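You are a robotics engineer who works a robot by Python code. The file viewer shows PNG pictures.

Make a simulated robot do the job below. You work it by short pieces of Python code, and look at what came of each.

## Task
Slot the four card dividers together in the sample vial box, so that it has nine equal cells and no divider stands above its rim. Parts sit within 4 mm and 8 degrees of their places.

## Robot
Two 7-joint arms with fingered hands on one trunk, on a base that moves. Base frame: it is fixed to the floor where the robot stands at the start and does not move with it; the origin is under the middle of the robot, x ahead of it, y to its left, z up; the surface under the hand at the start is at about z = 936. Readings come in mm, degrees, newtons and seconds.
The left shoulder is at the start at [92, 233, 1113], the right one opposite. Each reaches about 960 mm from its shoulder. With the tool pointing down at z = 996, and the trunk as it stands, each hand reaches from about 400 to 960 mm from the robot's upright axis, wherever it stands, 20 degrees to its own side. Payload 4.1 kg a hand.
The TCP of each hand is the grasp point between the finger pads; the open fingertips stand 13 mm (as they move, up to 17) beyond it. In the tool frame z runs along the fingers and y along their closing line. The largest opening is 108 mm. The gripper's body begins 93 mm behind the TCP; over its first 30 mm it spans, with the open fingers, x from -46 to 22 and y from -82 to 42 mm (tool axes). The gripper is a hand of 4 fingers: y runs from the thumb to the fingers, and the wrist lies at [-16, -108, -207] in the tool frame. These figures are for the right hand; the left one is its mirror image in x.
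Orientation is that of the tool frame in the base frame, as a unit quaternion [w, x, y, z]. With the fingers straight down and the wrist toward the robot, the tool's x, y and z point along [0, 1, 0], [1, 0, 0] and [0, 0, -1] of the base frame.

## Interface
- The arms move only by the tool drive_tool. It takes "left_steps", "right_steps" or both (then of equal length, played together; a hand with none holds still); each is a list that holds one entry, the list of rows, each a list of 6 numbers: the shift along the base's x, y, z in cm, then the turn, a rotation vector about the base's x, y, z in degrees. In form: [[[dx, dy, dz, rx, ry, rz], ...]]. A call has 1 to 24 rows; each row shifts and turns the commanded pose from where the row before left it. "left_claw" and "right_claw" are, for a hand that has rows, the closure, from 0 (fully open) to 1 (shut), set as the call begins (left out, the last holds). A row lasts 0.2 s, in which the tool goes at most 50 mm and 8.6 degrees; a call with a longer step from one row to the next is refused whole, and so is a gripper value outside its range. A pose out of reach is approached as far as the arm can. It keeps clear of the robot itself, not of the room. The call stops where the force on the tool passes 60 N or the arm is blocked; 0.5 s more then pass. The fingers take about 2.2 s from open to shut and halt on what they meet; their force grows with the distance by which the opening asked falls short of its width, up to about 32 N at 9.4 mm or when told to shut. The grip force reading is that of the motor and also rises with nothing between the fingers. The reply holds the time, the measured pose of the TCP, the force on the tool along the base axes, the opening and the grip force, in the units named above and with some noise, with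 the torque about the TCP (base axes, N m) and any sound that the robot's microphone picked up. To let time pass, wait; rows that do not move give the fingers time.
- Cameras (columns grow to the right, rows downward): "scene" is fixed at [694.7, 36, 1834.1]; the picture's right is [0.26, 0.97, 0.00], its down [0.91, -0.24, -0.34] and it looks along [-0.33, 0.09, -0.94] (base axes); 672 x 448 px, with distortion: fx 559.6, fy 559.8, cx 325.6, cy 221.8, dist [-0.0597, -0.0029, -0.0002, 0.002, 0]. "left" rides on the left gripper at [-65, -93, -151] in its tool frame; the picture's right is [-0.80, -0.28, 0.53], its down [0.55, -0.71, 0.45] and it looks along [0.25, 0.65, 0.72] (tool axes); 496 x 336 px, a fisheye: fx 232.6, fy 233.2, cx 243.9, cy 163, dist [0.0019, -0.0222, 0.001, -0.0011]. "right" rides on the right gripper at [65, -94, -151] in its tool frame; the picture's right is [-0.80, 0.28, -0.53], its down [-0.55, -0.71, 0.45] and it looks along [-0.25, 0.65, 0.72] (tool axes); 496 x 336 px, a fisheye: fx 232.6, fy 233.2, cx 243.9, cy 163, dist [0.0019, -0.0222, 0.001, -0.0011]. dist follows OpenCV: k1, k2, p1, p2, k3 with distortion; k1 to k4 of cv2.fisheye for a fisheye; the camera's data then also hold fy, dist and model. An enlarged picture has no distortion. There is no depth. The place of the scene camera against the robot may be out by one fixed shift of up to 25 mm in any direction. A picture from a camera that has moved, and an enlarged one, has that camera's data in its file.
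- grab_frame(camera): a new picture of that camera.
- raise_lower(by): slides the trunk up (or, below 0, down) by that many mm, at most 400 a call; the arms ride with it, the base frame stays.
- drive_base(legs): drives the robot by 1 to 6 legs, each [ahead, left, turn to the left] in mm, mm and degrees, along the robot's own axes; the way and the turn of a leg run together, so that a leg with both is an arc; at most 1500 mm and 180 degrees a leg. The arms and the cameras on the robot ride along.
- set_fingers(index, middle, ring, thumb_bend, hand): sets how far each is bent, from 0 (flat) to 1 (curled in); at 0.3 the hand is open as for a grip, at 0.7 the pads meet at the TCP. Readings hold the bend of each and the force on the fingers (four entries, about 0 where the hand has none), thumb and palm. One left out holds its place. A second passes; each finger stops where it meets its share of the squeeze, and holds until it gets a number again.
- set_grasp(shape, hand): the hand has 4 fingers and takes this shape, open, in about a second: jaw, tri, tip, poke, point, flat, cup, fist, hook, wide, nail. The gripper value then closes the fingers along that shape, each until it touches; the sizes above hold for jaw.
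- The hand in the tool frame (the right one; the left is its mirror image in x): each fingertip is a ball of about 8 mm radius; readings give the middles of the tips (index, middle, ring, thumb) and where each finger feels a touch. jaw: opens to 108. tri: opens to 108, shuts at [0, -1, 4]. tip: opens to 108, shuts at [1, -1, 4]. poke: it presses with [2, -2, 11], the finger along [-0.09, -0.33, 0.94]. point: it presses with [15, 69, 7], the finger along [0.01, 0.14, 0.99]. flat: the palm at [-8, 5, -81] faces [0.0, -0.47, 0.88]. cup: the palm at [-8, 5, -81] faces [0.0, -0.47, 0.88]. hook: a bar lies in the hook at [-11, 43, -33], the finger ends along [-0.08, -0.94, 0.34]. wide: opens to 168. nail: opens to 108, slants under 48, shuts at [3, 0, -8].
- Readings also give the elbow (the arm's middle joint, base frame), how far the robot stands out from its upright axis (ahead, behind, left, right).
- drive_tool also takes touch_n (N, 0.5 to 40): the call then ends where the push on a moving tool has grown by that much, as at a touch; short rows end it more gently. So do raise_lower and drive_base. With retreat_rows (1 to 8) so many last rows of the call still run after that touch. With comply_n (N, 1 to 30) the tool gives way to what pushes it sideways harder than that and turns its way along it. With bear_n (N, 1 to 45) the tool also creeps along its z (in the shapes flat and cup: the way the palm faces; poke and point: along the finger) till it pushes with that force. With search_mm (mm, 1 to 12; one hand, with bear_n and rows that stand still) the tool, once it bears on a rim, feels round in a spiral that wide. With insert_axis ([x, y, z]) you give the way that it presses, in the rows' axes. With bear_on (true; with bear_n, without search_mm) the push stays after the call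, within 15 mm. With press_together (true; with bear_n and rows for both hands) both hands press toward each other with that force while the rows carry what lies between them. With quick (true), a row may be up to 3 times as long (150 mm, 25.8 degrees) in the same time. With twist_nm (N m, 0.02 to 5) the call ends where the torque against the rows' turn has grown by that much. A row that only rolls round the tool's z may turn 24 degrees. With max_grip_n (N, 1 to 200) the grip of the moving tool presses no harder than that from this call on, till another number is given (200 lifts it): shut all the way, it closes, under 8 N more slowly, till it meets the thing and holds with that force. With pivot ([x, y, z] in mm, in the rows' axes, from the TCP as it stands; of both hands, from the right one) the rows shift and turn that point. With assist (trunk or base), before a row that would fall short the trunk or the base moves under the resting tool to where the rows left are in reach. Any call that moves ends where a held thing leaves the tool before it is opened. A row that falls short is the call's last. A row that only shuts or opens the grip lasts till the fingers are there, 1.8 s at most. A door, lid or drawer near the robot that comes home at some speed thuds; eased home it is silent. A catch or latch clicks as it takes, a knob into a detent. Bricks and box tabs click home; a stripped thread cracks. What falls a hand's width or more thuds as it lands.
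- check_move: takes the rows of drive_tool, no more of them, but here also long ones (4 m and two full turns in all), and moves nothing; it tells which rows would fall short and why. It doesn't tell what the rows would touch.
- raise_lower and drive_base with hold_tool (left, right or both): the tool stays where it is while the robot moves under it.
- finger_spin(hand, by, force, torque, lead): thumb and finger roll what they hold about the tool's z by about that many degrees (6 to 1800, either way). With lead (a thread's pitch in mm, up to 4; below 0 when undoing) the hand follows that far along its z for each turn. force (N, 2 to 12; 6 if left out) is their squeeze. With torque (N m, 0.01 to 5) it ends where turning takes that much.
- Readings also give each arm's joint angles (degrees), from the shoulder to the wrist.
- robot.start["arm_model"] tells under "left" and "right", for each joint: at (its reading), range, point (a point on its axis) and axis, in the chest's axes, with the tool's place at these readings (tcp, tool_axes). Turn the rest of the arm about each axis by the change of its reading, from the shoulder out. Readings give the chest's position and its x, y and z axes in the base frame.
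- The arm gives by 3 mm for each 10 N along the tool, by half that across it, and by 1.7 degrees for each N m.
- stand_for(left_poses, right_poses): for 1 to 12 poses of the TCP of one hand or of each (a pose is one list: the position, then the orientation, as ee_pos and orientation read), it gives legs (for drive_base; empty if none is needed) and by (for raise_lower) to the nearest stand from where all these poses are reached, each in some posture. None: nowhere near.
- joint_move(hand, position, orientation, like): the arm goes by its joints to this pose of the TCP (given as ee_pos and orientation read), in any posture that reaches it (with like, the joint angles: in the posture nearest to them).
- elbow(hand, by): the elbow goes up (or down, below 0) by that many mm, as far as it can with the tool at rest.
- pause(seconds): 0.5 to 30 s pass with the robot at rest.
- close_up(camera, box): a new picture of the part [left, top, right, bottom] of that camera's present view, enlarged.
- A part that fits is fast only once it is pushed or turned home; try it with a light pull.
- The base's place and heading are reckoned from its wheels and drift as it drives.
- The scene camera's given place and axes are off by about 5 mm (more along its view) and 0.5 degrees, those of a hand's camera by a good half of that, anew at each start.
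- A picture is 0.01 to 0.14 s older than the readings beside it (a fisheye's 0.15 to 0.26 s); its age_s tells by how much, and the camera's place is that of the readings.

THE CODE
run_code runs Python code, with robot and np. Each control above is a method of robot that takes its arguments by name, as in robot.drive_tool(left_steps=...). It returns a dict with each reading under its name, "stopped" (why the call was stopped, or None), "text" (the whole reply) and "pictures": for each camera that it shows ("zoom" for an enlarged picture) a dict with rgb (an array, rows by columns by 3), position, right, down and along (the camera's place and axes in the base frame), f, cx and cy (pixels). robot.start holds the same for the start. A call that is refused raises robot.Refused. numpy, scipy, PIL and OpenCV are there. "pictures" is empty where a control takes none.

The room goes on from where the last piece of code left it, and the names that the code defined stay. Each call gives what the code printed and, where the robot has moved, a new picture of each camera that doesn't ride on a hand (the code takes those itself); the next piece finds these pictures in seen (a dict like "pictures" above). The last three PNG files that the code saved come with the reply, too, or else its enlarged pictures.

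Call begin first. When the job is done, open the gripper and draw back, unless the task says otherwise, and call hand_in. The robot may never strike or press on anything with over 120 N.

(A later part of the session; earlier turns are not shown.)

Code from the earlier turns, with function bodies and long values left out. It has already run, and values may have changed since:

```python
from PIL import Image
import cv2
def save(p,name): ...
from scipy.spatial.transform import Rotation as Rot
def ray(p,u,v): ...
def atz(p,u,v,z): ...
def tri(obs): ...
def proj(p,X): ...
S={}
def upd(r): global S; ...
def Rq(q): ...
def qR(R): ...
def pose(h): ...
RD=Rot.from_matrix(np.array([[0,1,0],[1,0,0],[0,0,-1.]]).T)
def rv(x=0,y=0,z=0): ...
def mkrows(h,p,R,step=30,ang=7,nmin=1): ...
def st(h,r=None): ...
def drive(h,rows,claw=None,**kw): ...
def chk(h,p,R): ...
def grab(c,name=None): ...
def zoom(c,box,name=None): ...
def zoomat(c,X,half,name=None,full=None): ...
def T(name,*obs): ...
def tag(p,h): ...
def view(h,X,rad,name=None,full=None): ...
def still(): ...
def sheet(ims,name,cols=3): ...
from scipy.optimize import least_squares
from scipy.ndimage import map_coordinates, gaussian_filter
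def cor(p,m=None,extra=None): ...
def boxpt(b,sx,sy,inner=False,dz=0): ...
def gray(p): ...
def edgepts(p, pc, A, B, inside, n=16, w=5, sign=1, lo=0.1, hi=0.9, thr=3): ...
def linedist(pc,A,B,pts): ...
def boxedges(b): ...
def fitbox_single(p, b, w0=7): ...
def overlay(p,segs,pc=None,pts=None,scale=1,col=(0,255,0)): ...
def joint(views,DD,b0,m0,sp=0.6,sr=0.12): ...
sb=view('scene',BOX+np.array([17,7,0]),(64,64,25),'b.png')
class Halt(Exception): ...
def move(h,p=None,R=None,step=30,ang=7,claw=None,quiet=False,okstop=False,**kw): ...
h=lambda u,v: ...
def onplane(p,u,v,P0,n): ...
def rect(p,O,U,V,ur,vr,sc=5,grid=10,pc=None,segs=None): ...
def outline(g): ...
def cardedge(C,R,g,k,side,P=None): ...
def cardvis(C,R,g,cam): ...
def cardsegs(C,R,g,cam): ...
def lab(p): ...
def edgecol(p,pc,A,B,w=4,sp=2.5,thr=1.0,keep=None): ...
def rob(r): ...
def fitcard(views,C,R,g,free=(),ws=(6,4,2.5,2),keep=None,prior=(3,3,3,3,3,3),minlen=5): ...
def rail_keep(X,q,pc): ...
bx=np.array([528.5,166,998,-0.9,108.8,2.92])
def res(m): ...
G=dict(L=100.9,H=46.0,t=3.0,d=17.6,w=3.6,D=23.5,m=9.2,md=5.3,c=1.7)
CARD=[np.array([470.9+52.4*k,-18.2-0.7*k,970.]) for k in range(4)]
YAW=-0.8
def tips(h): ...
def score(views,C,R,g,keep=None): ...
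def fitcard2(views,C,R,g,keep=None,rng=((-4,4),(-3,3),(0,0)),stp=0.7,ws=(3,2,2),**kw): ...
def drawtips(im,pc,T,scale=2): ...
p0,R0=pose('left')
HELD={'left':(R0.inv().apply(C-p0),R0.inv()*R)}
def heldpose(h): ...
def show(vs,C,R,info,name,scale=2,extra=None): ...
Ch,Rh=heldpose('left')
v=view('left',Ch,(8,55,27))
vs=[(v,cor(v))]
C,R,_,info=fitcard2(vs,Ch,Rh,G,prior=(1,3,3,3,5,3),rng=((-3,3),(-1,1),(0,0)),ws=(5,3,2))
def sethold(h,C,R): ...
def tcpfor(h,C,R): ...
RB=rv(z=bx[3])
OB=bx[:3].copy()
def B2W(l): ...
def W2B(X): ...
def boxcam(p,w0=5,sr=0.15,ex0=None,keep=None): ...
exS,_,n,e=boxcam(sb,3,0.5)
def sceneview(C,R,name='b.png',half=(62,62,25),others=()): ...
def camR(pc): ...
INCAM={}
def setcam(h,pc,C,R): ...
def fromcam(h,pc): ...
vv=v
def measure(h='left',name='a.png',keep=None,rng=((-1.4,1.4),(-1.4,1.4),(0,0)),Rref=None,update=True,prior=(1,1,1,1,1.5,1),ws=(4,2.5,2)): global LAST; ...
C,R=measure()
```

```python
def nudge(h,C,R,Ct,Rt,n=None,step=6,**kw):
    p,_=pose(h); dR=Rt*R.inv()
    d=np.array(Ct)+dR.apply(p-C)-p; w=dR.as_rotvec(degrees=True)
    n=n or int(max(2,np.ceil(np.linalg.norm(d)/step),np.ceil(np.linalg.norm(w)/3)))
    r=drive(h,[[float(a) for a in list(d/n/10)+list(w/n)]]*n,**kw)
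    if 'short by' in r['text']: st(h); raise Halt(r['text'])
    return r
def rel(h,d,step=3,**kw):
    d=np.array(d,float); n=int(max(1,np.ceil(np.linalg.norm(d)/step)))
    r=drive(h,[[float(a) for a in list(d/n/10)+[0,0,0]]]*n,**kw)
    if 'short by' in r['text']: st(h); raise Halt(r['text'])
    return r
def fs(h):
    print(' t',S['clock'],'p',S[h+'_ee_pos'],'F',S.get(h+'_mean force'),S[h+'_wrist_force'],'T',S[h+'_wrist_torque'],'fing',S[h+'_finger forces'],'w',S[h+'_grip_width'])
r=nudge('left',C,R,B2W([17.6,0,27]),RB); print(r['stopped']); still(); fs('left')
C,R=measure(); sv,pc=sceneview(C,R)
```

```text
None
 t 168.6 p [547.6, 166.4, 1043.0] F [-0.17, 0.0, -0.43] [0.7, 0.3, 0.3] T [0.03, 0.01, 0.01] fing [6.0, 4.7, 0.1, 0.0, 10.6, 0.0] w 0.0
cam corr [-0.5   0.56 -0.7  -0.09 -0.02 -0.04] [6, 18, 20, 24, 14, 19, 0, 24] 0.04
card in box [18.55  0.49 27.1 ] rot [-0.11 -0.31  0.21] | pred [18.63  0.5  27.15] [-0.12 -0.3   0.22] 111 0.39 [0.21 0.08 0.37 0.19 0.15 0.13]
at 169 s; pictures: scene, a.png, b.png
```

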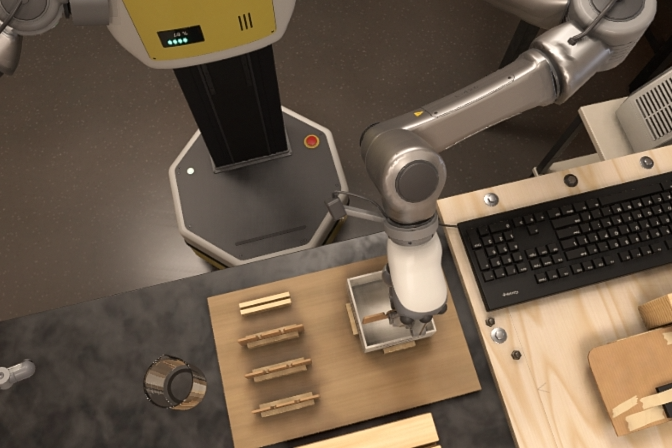

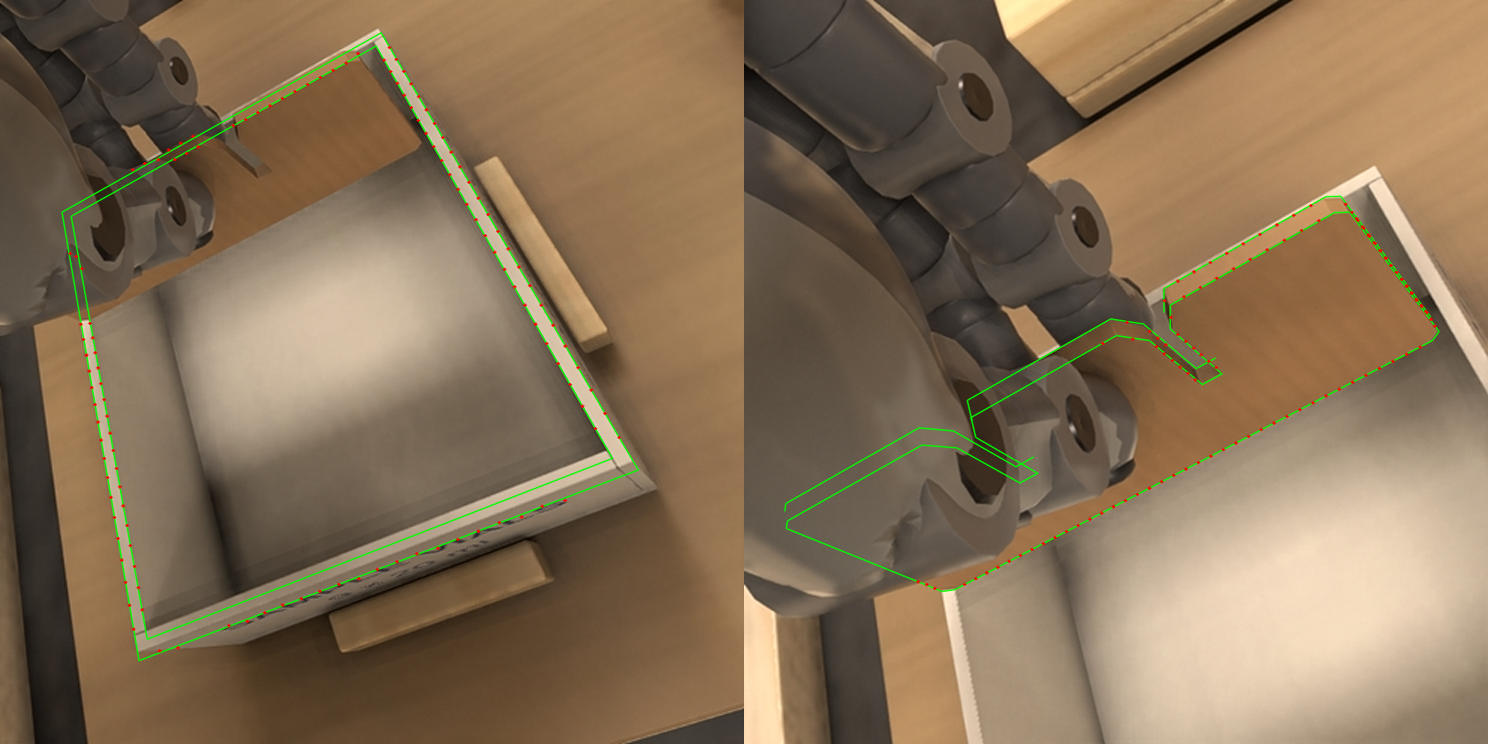

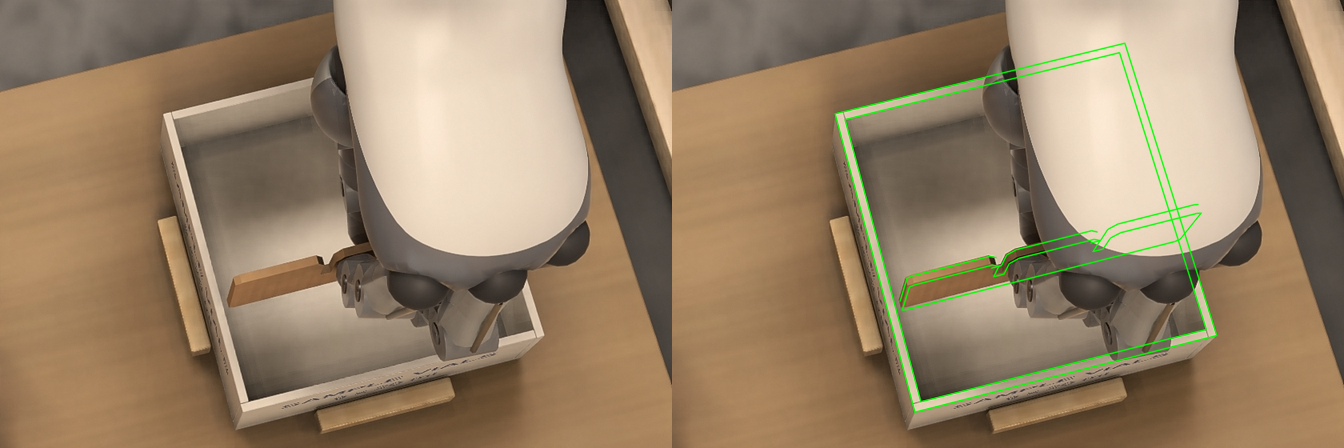

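```python
def boxsearch(p,rng=3.0,stp=0.5):
    g=gray(p); E=boxedges(bx); ts=np.linspace(.05,.95,30); pts=[]
    for A,B,M in E:
        n=M-(A+B)/2; n/=np.linalg.norm(n); X=A+np.outer(ts,B-A); pts.append((X+0.6*n,X-0.6*n))
    Xi=np.concatenate([a for a,b in pts]);Xo=np.concatenate([b for a,b in pts]); best=(-1e9,None); pc=cor(p)
    for a in np.arange(-rng,rng+.01,stp):
        for b in np.arange(-rng,rng+.01,stp):
            d=np.array([a,b,0]); ui=proj(pc,Xi-d);uo=proj(pc,Xo-d)
            s=np.clip(map_coordinates(g,ui[:,::-1].T,order=1,mode='nearest')-map_coordinates(g,uo[:,::-1].T,order=1,mode='nearest'),-10,30).sum()
            if s>best[0]: best=(s,d)
    return np.r_[best[1],0,0,0]
_boxcam=boxcam
def boxcam(p,**kw): return _boxcam(p,w0=3,ex0=boxsearch(p),**kw)
C,R=measure(); sv,pc=sceneview(C,R)
```

```text
cam corr [-1.53  0.15 -1.01  0.06  0.1  -0.06] [17, 17, 24, 24, 2, 18, 24, 24] 0.03
card in box [17.23  0.42 26.64] rot [ 0.06 -0.14  0.2 ] | pred [17.2   0.44 26.75] [ 0.04 -0.19  0.19] 108 0.39 [0.22 0.08 0.38 0.2  0.16 0.13]
at 169 s; pictures: a.png, b.png
```

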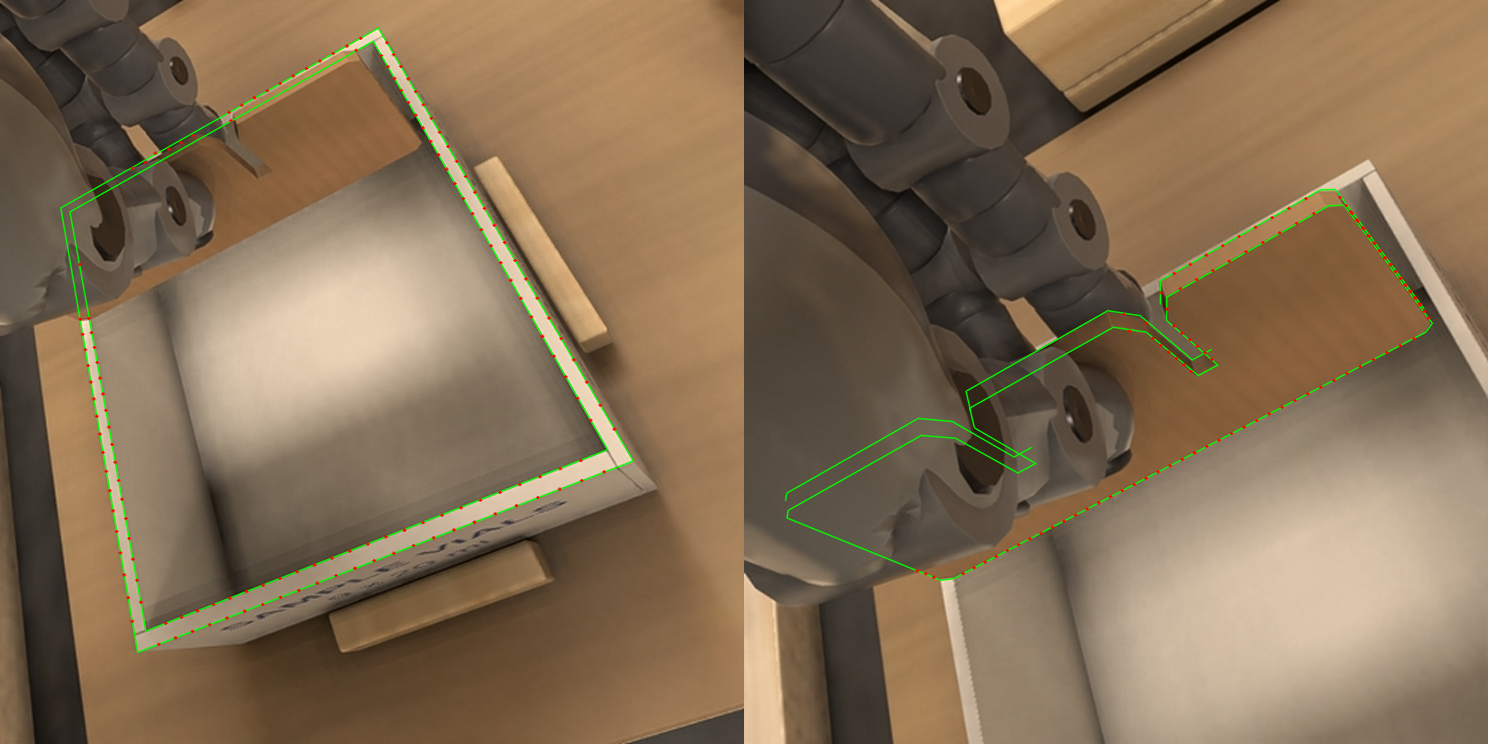

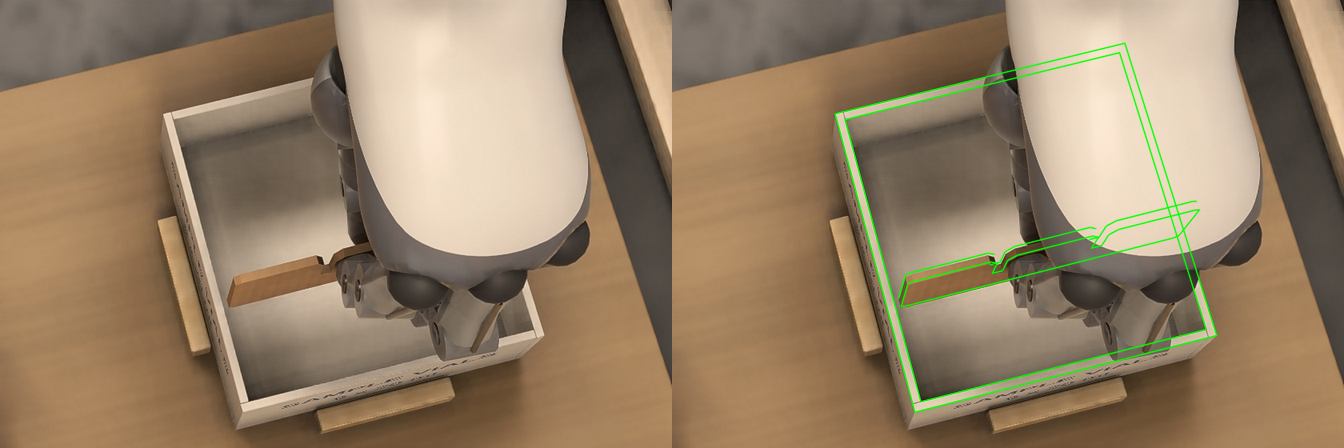

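```python
r=nudge('left',C,R,B2W([17.6,0,14]),RB,step=1.5,touch_n=2.5); print(r['stopped']); still(); fs('left')
if not r['stopped']:
    r=rel('left',[0,0,-33],step=3,touch_n=2.5); print(r['stopped']); still(); fs('left')
def inbox_keep(X,q,pc):
    o=W2B(pc['position']); x=W2B(X)
    if x[2]>=0: return True
    t=(0-x[2])/(o[2]-x[2]); y=x+t*(o-x); hw=bx[4]/2-bx[5]-1
    return abs(y[0])<hw and abs(y[1])<hw
C,R=measure(keep=inbox_keep); sv,pc=sceneview(C,R)
```

```text
None
 t 171.4 p [546.0, 166.1, 1030.2] F [-0.09, -0.17, -0.07] [0.0, -0.8, 0.6] T [0.01, 0.02, 0.0] fing [6.4, 3.5, 0.0, 0.0, 9.9, 0.0] w 0.0
None
 t 174.6 p [546.9, 167.5, 997.5] F [-0.3, 0.1, 0.21] [-0.2, -0.7, -0.4] T [-0.01, 0.01, 0.03] fing [5.7, 4.1, 0.0, 0.0, 9.7, 0.0] w 0.0
cam corr [-0.21 -0.27 -1.38 -0.04  0.    0.03] [11, 13, 24, 24, 11, 13, 24, 24] 0.01
card in box [ 18.13   0.28 -19.73] rot [0.   0.42 0.32] | pred [ 17.57  -0.1  -19.35] [ 0.05 -0.08  0.22] 42 0.17 [0.35 0.27 0.59 0.61 0.41 0.52]
at 175 s; pictures: scene, a.png, b.png
```

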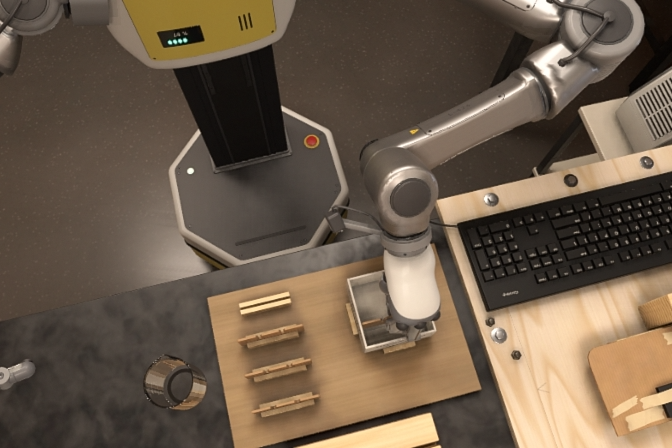

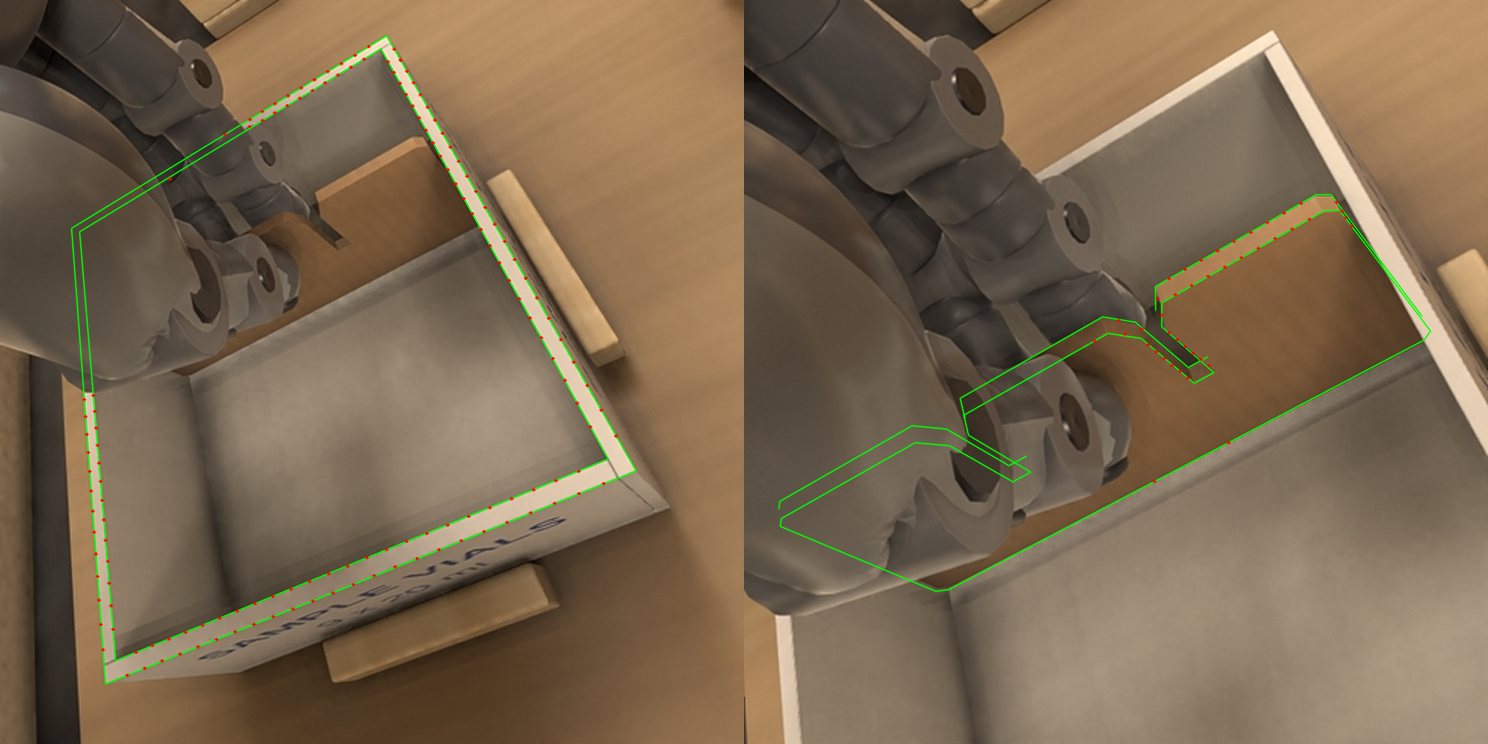

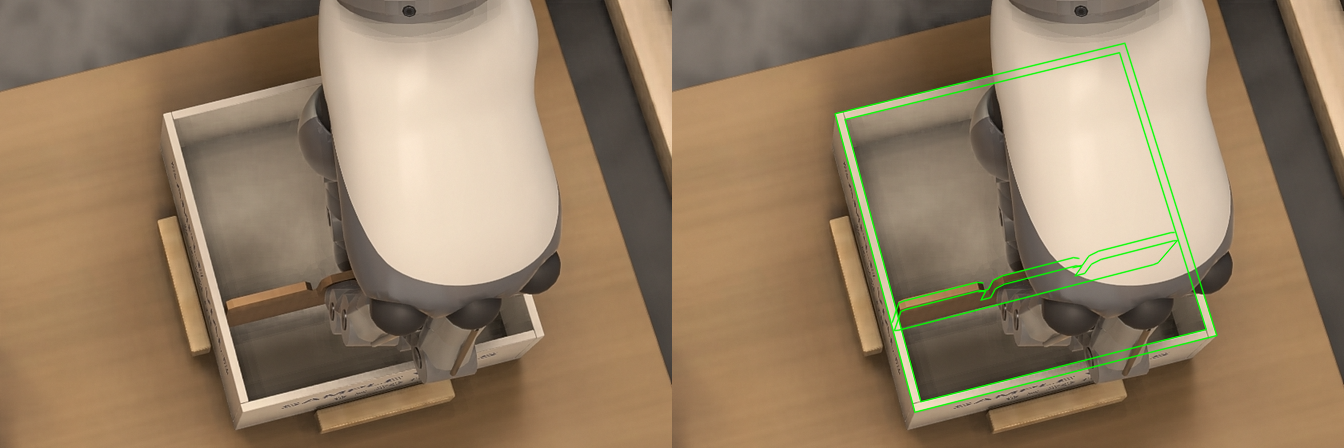

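```python
import inspect
THR=16
def edgecol(p,pc,A,B,w=4,sp=2.5,thr=1.0,keep=None):
    im=lab(p); H,W=im.shape[:2]; Ln=np.linalg.norm(B-A); n=max(1,int((Ln-2)/sp))
    ts=(np.arange(n)+.5)/n; ts=(1+ts*(Ln-2))/Ln; X=A+np.outer(ts,B-A); uv=proj(pc,X)
    ab=proj(pc,np.array([A,B])); d=ab[1]-ab[0]
    if np.linalg.norm(d)<6: return np.zeros((0,2))
    d/=np.linalg.norm(d); nr=np.array([-d[1],d[0]]); ss=np.arange(-w-1,w+1.01,0.25); out=[]
    for q,Xi in zip(uv,X):
        if not(5<q[0]<W-5 and 5<q[1]<H-5): continue
        if keep is not None and not keep(Xi,q): continue
        kk=np.arange(-2,3)[:,None]
        mx=(q[0]+ss*nr[0]+kk*d[0]).astype(np.float32); my=(q[1]+ss*nr[1]+kk*d[1]).astype(np.float32)
        pr=cv2.remap(im,mx,my,cv2.INTER_LINEAR,borderMode=cv2.BORDER_REPLICATE).mean(0)
        if max(pr[0,1],pr[-1,1],pr[len(pr)//2,1])<THR: continue
        gr=np.linalg.norm(np.gradient(gaussian_filter(pr,(2,0)),0.25,axis=0),axis=1)
        gw=gr*np.exp(-0.5*(ss/(1.2*w))**2); i=np.argmax(gw)
        if 3<i<len(ss)-4 and gr[i]>thr:
            j=slice(i-3,i+4); ww=gr[j]-gr[j].min()+1e-9
            out.append(q+(ss[j]@ww/ww.sum())*nr)
    return np.array(out).reshape(-1,2)
C,R=measure(keep=inbox_keep)
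r=rel('left',[0,0,-9],step=0.5,touch_n=1.5); print(r['stopped']); still(); fs('left')
C,R=measure(keep=inbox_keep)
r=drive('left',[[0]*6]*4,1.0,max_grip_n=3); print(r['stopped']); still(); fs('left'); print(S['left_fingertips'])
C,R=measure(keep=inbox_keep,prior=(2,1,1,1,3,2)); sv,pc=sceneview(C,R)
```

```text
cam corr [-0.21 -0.27 -1.39 -0.04  0.    0.03] [11, 13, 24, 24, 11, 13, 24, 24] 0.01
card in box [ 18.1    0.28 -19.59] rot [-0.03  0.53  0.07] | pred [ 18.13   0.28 -19.74] [0.   0.42 0.32] 88 0.1 [0.34 0.24 0.56 0.53 0.19 0.3 ]
stopped in row 11 (left hand): the force on the tool changed by as much as was asked; the commanded pose now lies on the row's line, as far along as the tool got
 t 177.9 p [546.7, 165.9, 992.3] F [0.23, 0.23, 1.88] [0.5, 1.1, 1.2] T [0.0, 0.02, 0.0] fing [5.5, 4.3, 0.1, 0.1, 9.9, 0.0] w 0.0
cam corr [-0.82  1.52 -0.95  0.03  0.02  0.02] [10, 13, 24, 24, 11, 13, 24, 24] 0.01
card in box [ 17.87   0.37 -24.22] rot [ 0.33  0.65 -0.02] | pred [ 17.78   0.17 -24.3 ] [-0.07  0.54  0.08] 73 0.11 [0.49 0.29 0.8  0.58 0.24 0.36]
None
 t 179.7 p [546.7, 165.8, 992.4] F [0.3, 0.41, 2.19] [-0.1, 0.8, 2.2] T [0.0, 0.02, 0.04] fing [2.2, 1.1, 0.0, 0.0, 3.3, 0.0] w 0.0
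[[-10.0, 6.8, 5.2], [9.6, 7.2, 4.6], [27.5, -5.6, -67.3], [-0.9, -8.9, 2.0]]
cam corr [-0.71  1.52 -1.06  0.02  0.04  0.02] [10, 13, 24, 24, 11, 13, 24, 24] 0.02
card in box [ 17.41   0.33 -24.15] rot [ 0.52 -0.26 -0.02] | pred [ 17.8    0.24 -24.19] [ 0.31  0.67 -0.  ] 70 0.09 [0.54 0.31 0.89 0.59 0.25 0.37]
at 180 s; pictures: scene, a.png, b.png
```

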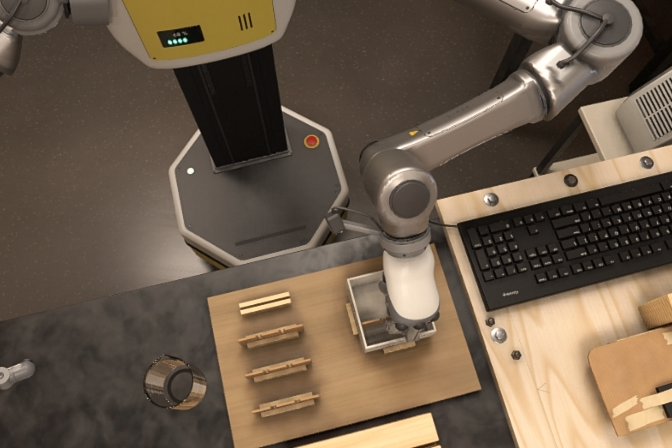

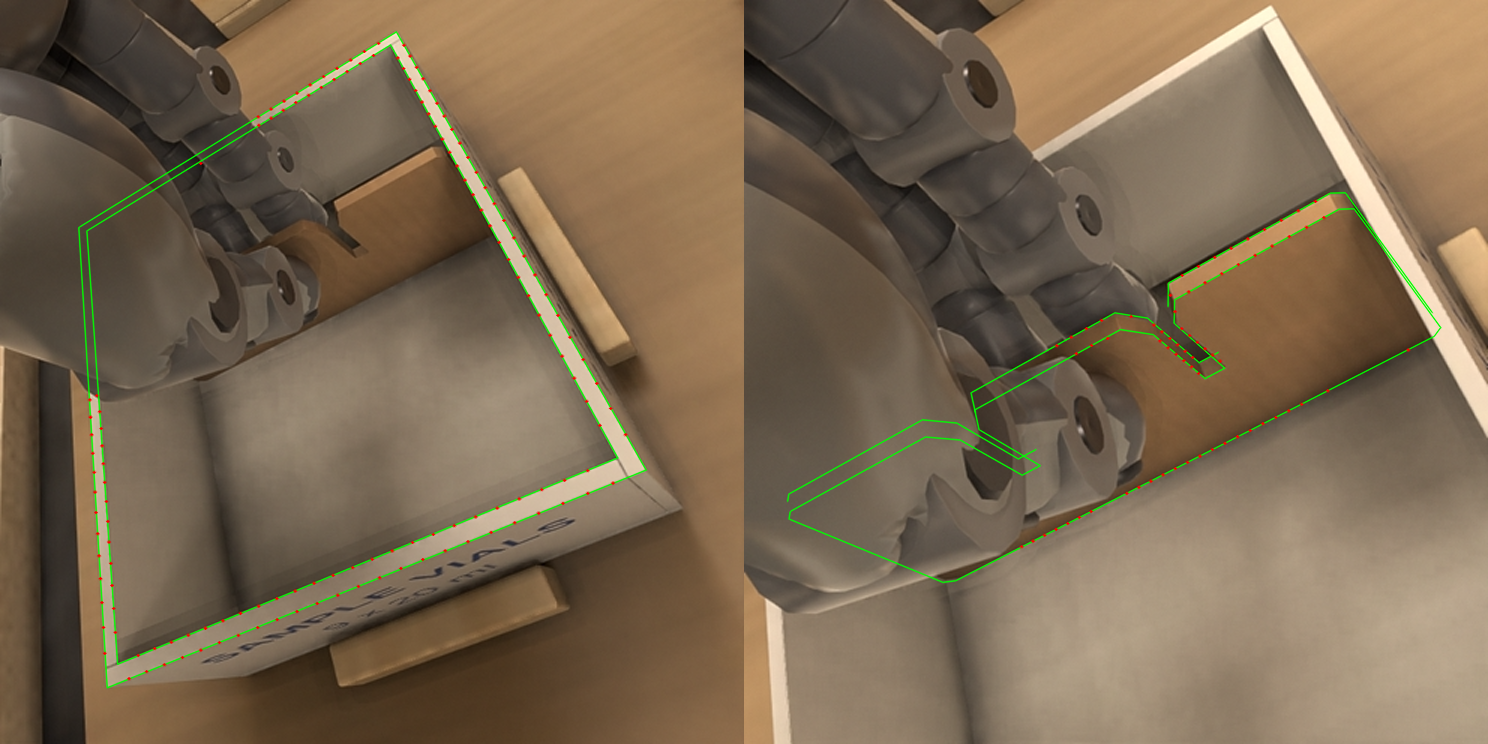

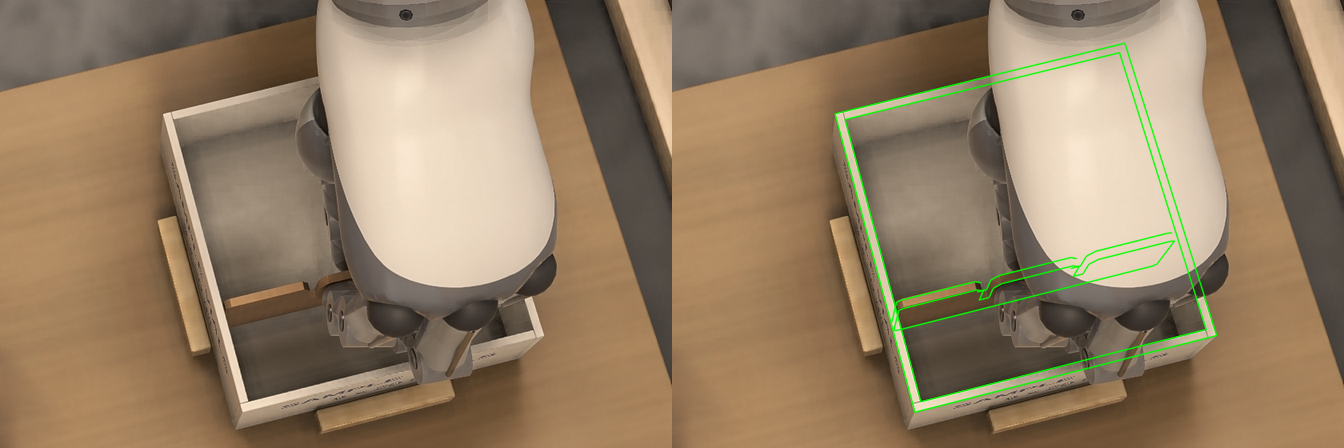

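```python
r=drive('left',[[0]*6]*5,0.92); print(r['stopped']); still(); fs('left'); print(S['left_fingertips'])
C,R=measure(keep=inbox_keep,prior=(2,1,1,1,3,2)); sv,pc=sceneview(C,R)
```

```text
None
 t 182.6 p [546.7, 166.2, 992.6] F [-0.45, -0.04, 0.92] [-1.2, -0.9, 1.0] T [-0.02, 0.0, 0.02] fing [0.0, 0.6, 0.1, 0.1, 0.0, 0.0] w 8.1
[[-9.3, 11.3, 4.8], [8.7, 12.0, 5.3], [27.5, -5.6, -67.3], [0.1, -12.2, 2.8]]
cam corr [ 2.16  1.07 -0.5   0.01 -0.01  0.13] [2, 1, 11, 24, 3, 2, 16, 24] 0.23
card in box [ 22.59  -0.12 -23.8 ] rot [ 0.85  0.92 -0.41] | pred [ 20.41   0.09 -23.95] [ 0.52 -0.35  0.08] 49 0.14 [0.56 0.33 0.91 0.72 0.29 0.54]
at 183 s; pictures: scene, a.png, b.png
```

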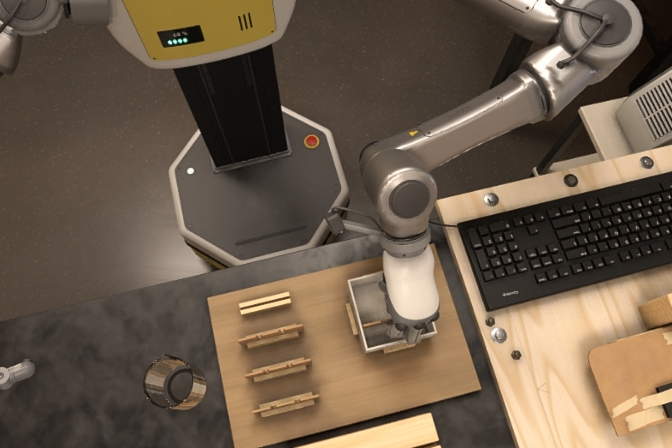

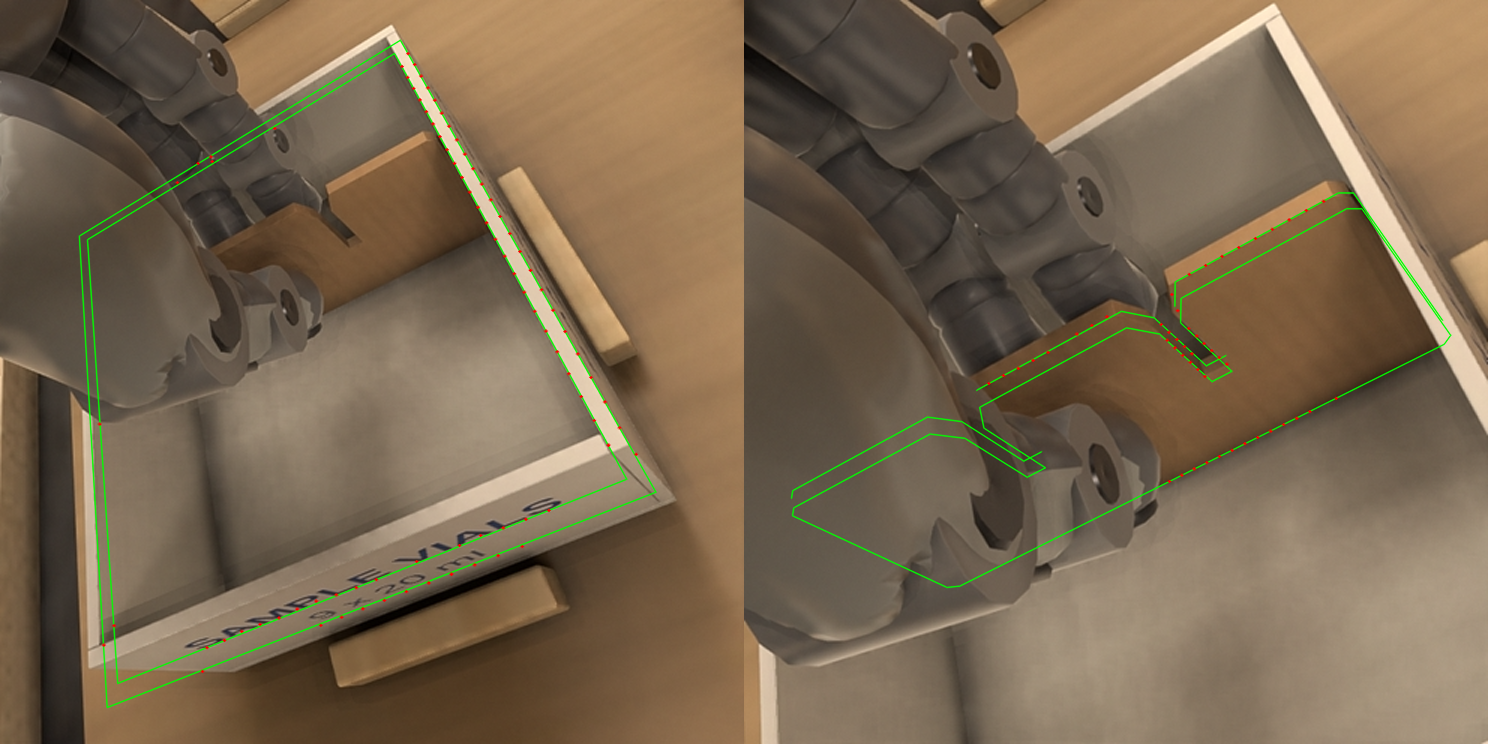

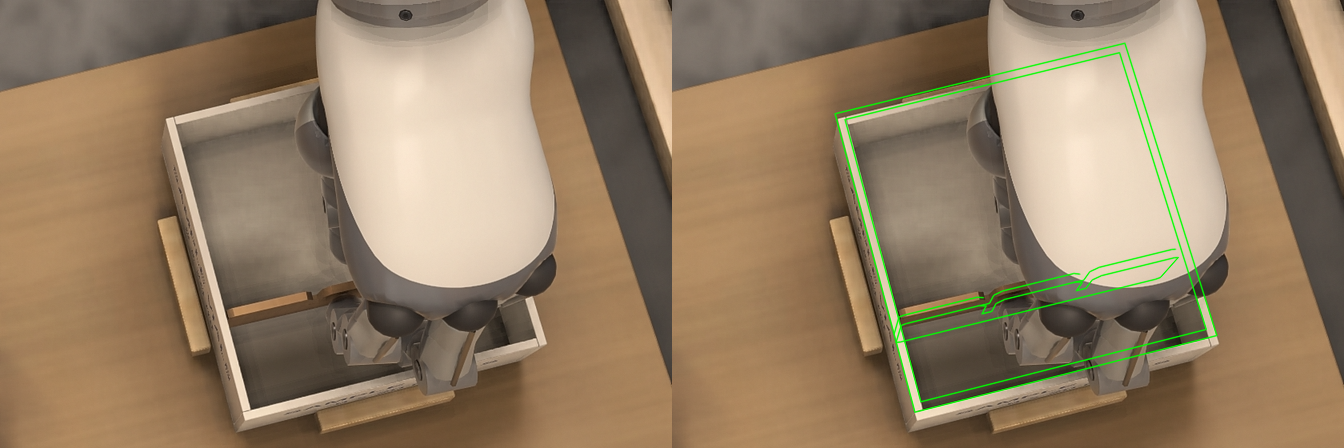

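```python
print(S.get('left_touch'))
ims=[]
for d in ([-0.7,0,1.0],[-0.7,0,1.0],[-0.6,0,1.0]):
    r=drive('left',[[d[0]/40,0,d[2]/40,0,0,0]]*4); still(); fs('left'); print(S.get('left_touch'))
    sv=view('scene',B2W([23,3,-5]),(62,62,25)); pc=cor(sv,None,exS)
    ims.append(overlay(sv,boxedges(bx)+cardsegs(B2W([17.4,0.3,-24.2]),RB,G,pc['position']),pc))
sheet(ims,'b.png',2)
vb=view('left',B2W([0,0,-5]),(58,58,8),'a.png')
```

```text
[None, [8.7, 37.3, -4.1], None, None]
 t 184.2 p [544.5, 166.1, 993.5] F [-0.54, -0.56, -0.13] [-0.1, -0.3, 0.1] T [0.01, -0.02, -0.01] fing [0.0, 0.6, 0.1, 0.0, 0.1, 0.1] w 7.8
[None, [8.6, 36.0, -2.3], None, None]
 t 186.5 p [545.5, 166.7, 994.3] F [-0.08, -0.13, -0.06] [0.2, 0.2, -1.0] T [0.01, 0.0, -0.02] fing [0.0, 0.1, 0.0, 0.0, 0.0, 0.1] w 10.0
[None, [8.6, 36.0, -2.3], None, None]
 t 187.9 p [545.5, 166.8, 995.2] F [-0.07, 0.0, -0.65] [0.0, -0.4, 0.2] T [-0.02, 0.0, 0.03] fing [0.0, 0.0, 0.0, 0.1, 0.1, 0.1] w 10.0
[None, [8.6, 36.0, -2.3], None, None]
at 188 s; pictures: scene, b.png, a.png
```

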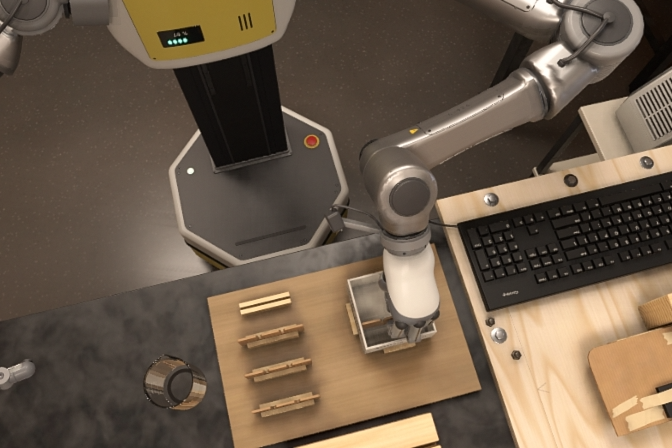

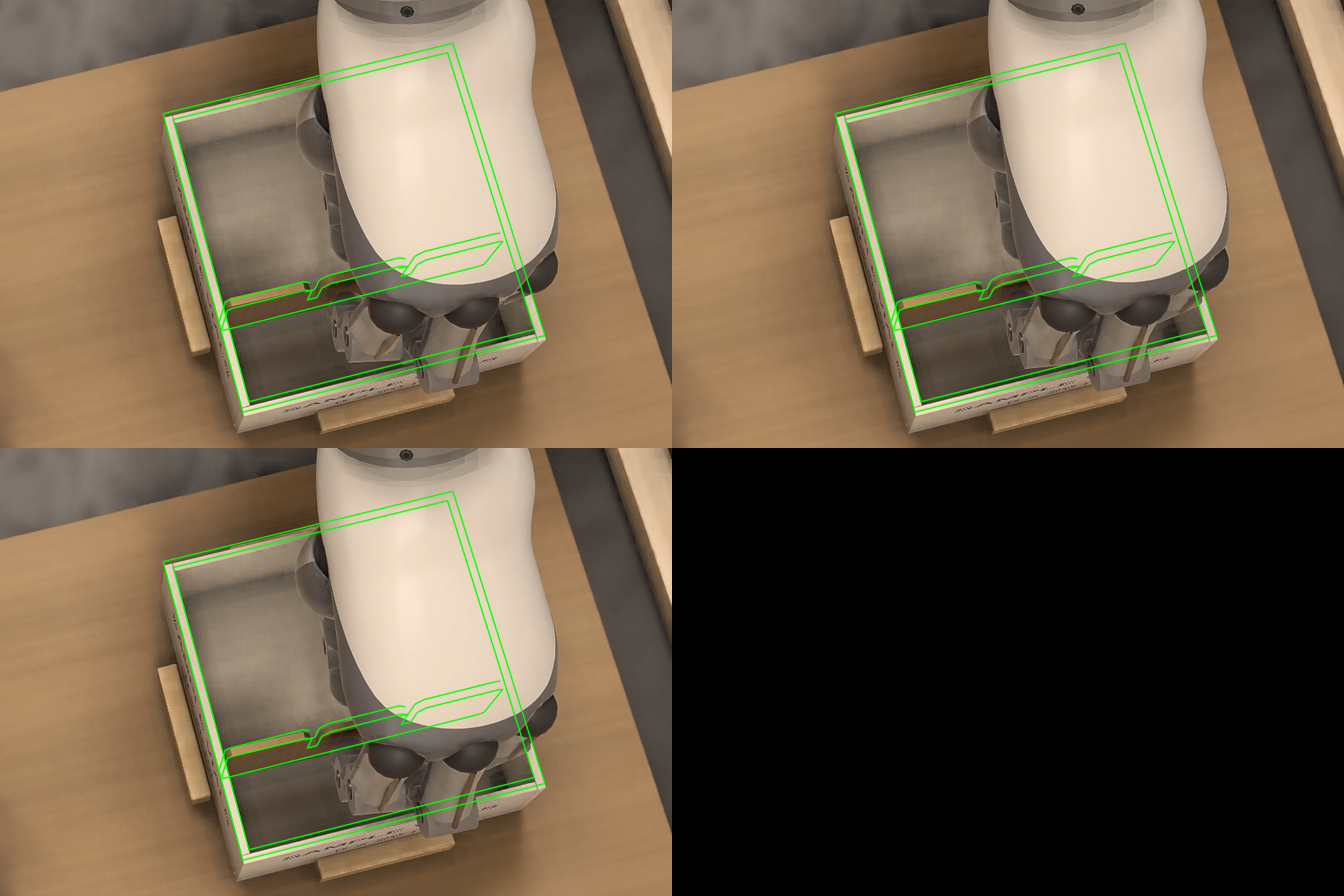

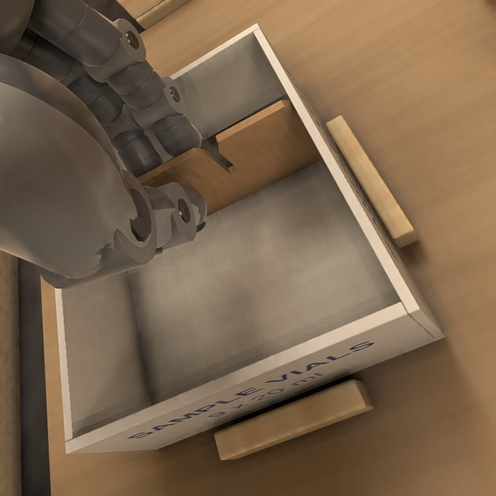

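```python
def updbox(sv=None):
    global OB,RB,bx
    sv=sv or view('scene',B2W([23,3,-5]),(62,62,25)); pc=cor(sv,None,exS); best=None
    for dx in (-1,0,1):
      for dy in (-1,0,1):
        b=bx.copy(); b[0]+=dx; b[1]+=dy
        for w in (2.5,2):
            D=[edgepts(sv,pc,*e,w=w,n=24,lo=.05,hi=.95,thr=4) for e in boxedges(b)]
            def f(x):
                bb=b.copy(); bb[[0,1,3]]=x
                return np.r_[np.concatenate([rob(linedist(pc,e[0],e[1],d)/0.4) for e,d in zip(boxedges(bb),D)]),(x-b[[0,1,3]])/5]
            s=least_squares(f,b[[0,1,3]]); b[[0,1,3]]=s.x
        sc=np.sum(np.abs(s.fun)<0.8)
        if best is None or sc>best[0]: best=(sc,b,[len(d) for d in D])
    print('box',best[1],best[0],best[2]); bx=best[1]; OB=bx[:3].copy(); RB=rv(z=bx[3]); return sv
updbox()
def standing(C0,R0,h='left',name='a.png',rng=((-2.8,2.8),(-1.4,1.4),(0,0)),usescene=True,prior=(3,2,.3,.3,4,2)):
    f=tag(grab(h),h); vb=view(h,B2W([0,0,-5]),(58,58,8),full=f); ex,pts,n,e=boxcam(vb); print('cam corr',ex,n,round(e,2))
    v=view(h,C0,(6,56,25) if abs(R0.apply([0,1,0])[1])>.7 else (56,6,25),full=f); vs=[(v,cor(v,None,ex))]
    if usescene:
        sv=view('scene',B2W([23,3,-5]),(50,50,10)); vs.append((sv,cor(sv,None,exS)))
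    C,R,_,info=fitcard2(vs,C0,R0,G,prior=prior,rng=rng,ws=(4,2.5,2),keep=inbox_keep)
    print('card in box',W2B(C),'rot',(RB.inv()*R*R0.inv()*RB).as_rotvec(degrees=True),info['n'],round(info['med'],2),info['sd'])
    sheet([overlay(p,cardsegs(C,R,G,p['position'])+boxedges(bx),pc,pt,1.5) for (p,pc),pt in zip(vs,info['pts'])],name)
    return C,R
CA,RA=standing(B2W([17,0.3,-24.2]),RB)
```

```text
box [529.94 165.99 998.    -0.95 108.8    2.92] 109 [12, 4, 13, 24, 20, 2, 13, 24]
cam corr [-0.52 -0.48 -0.87 -0.03  0.01 -0.12] [10, 11, 24, 24, 11, 10, 24, 24] 0.03
card in box [ 17.09   0.12 -24.11] rot [-0.02  0.02 -1.15] 122 0.12 [0.08 0.09 0.12 0.21 0.1  0.16]
at 188 s; pictures: none, as the robot has not moved
```

```python
rel('left',[0.8,0,10],step=1.5); rel('left',[0,0,50],step=8); still(); fs('left')
CA,RA=standing(B2W([17,0.1,-24.2]),RB,name='b.png')
def tohover(h,k,z=1018):
    R=rv(z=YAW)*RD
    move(h,[CARD[k][0]+0.9,CARD[k][1],1065],R,claw=0.8)
    move(h,[CARD[k][0]+0.9,CARD[k][1],z],R,step=15); still()
    v=view(h,CARD[k]+[0,0,8],(8,55,30)); vs=[(v,cor(v))]
    C,R,_,info=fitcard2(vs,CARD[k]+[0,0,2.5],rv(z=YAW),G,keep=rail_keep,prior=(3,3,1,.3,1,1)); print('card',C,R.as_rotvec(degrees=True),info['n'],info['med'])
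    Image.fromarray(drawtips(overlay(v,cardsegs(C,R,G,v['position']),cor(v),info['pts'][0],1.5),cor(v),tips(h)[[0,1,3]],1.5)).save('c.png')
    print('tips',tips(h)[[0,1,3]]); return C,R
C,R=tohover('left',1)
```

```text
t 191.7 p [546.7, 166.2, 1054.4] F [-0.33, 0.29, 0.3] [-0.3, 0.0, -0.5] T [-0.02, 0.01, -0.01] fing [0.1, 0.0, 0.0, 0.0, 0.1, 0.0] w 10.0
cam corr [ 0.04  0.47 -0.66 -0.03  0.06  0.  ] [21, 16, 24, 24, 22, 19, 24, 24] 0.0
card in box [ 17.14   0.09 -24.02] rot [-0.09  0.03 -1.22] 185 0.15 [0.04 0.07 0.11 0.18 0.08 0.08]
left t 193.7 p [ 522.8  -18.1 1063.6] rot [-0.24  0.08 -0.81] F [0.5, -1.0, 0.0] T [0.0, -0.01, 0.0] w 21.2 gf 0.1 stop None
left t 194.9 p [ 524.5  -18.9 1019.5] rot [-0.24  0.08 -0.81] F [0.1, 0.6, 0.5] T [-0.01, 0.01, 0.01] w 21.2 gf 0.0 stop None
card [523.45 -19.78 972.84] [ 0.03 -0.08 -0.82] 86 0.37742248642352405
tips [[ 542.96  -28.68 1016.21]
 [ 542.42  -10.27 1015.64]
 [ 505.81  -17.85 1016.42]]
at 195 s; pictures: scene, c.png
```

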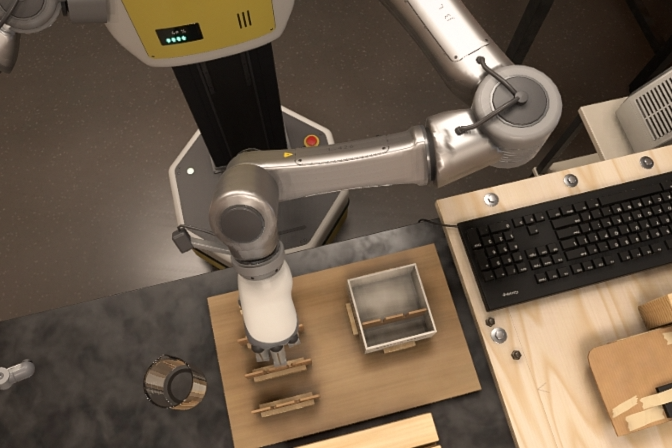

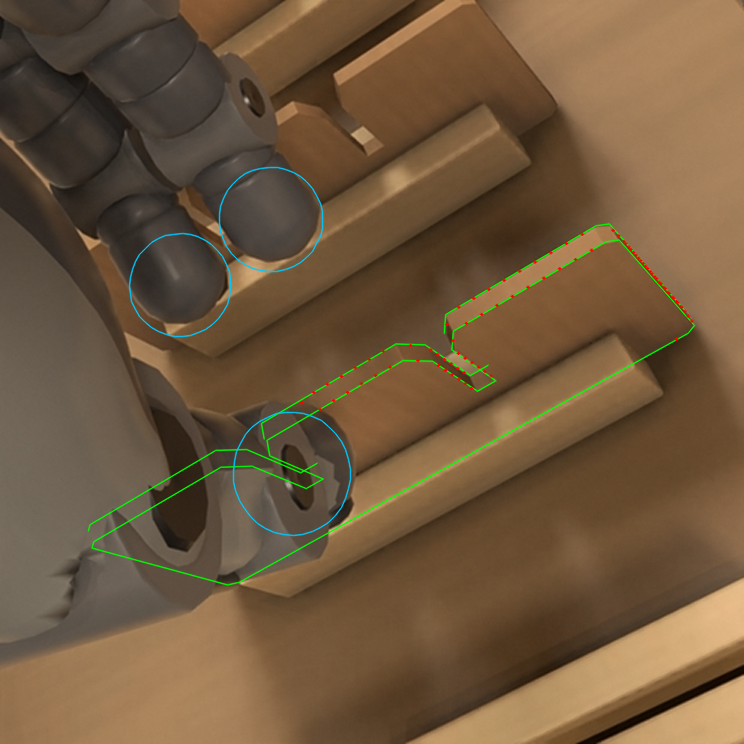

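```python
def pick(h,k,C,z=994.5,force=12):
    R=rv(z=YAW)*RD; p,_=pose(h)
    r=rel(h,np.array([C[0]+0.9,C[1]+(0.5 if h=='left' else 0),z])-p,step=5,touch_n=3); st(h)
    if r['stopped']: raise Halt(r['stopped'])
    drive(h,[[0]*6]*3,0.92); drive(h,[[0]*6]*6,1.0,max_grip_n=force); still(); fs(h); print(S[h+'_fingertips'],S.get(h+'_touch'))
    v=view(h,CARD[k]+[0,0,5],(8,55,27)); vs=[(v,cor(v))]
    C,R,_,info=fitcard2(vs,C,rv(z=YAW),G,keep=rail_keep,prior=(3,3,1,.3,1,1),rng=((-2.1,2.1),(-2.1,2.1),(0,0))); print('card',C,R.as_rotvec(degrees=True),info['n'],info['med'])
    setcam(h,cor(v),C,R)
    r=rel(h,[0,0,24],step=4,touch_n=6)
    if r['stopped']: raise Halt(r['stopped'])
    rel(h,[0,0,55],step=12); still(); fs(h)
    return inhand(h)
def inhand(h,name='a.png',rng=((-3.5,3.5),(-1.4,1.4),(0,0)),prior=(2,2,2,3,5,3),ws=(6,4,3,2)):
    f=tag(grab(h),h); Ch,Rh=fromcam(h,cor(f)); e=np.abs(Rh.as_matrix())@[6,56,27]
    v=view(h,Ch,e,full=f); vs=[(v,cor(v))]
    C,R,_,info=fitcard2(vs,Ch,Rh,G,prior=prior,rng=rng,ws=ws)
    sethold(h,C,R); setcam(h,cor(v),C,R)
    print('held',C,R.as_rotvec(degrees=True),'in tool',HELD[h][0],'change',(Rh.inv()*R).as_rotvec(degrees=True),info['n'],round(info['med'],2),info['sd'])
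    show(vs,C,R,info,name,1.5); return C,R
C,R=pick('left',1,C)
```

```text
left t 197.1 p [525.  -19.7 993.6] rot [-0.32  0.   -0.81] F [0.7, 0.0, 0.5] T [0.01, 0.0, 0.03] w 21.2 gf 0.0 stop None
 t 200.8 p [524.7, -19.5, 993.4] F [-0.78, -0.14, -0.04] [-0.5, 0.1, 0.4] T [0.03, -0.01, -0.01] fing [5.2, 4.7, 0.0, 0.1, 10.8, 0.0] w 0.4
[[-9.9, 6.8, 4.2], [9.8, 6.9, 4.7], [27.1, -4.9, -70.7], [-1.0, -7.8, 2.5]] [[-9.8, 0.7, 4.3], [10.7, 1.0, 2.7], None, [-0.5, -2.2, 2.9]]
card [523.99 -18.46 973.39] [ 0.12  1.36 -0.53] 83 0.5497642815262616
 t 204.5 p [524.5, -19.9, 1073.5] F [0.16, 0.23, 0.01] [-1.0, -0.6, 0.0] T [-0.01, 0.01, 0.05] fing [5.6, 4.1, 0.0, 0.1, 9.8, 0.0] w 0.2
held [ 524.03  -18.51 1051.08] [0.89 3.51 0.75] in tool [ 1.32 -0.49 22.42] change [0.38 2.28 1.15] 119 0.19 [0.19 0.09 0.37 0.18 0.15 0.13]
at 204 s; pictures: scene, a.png
```

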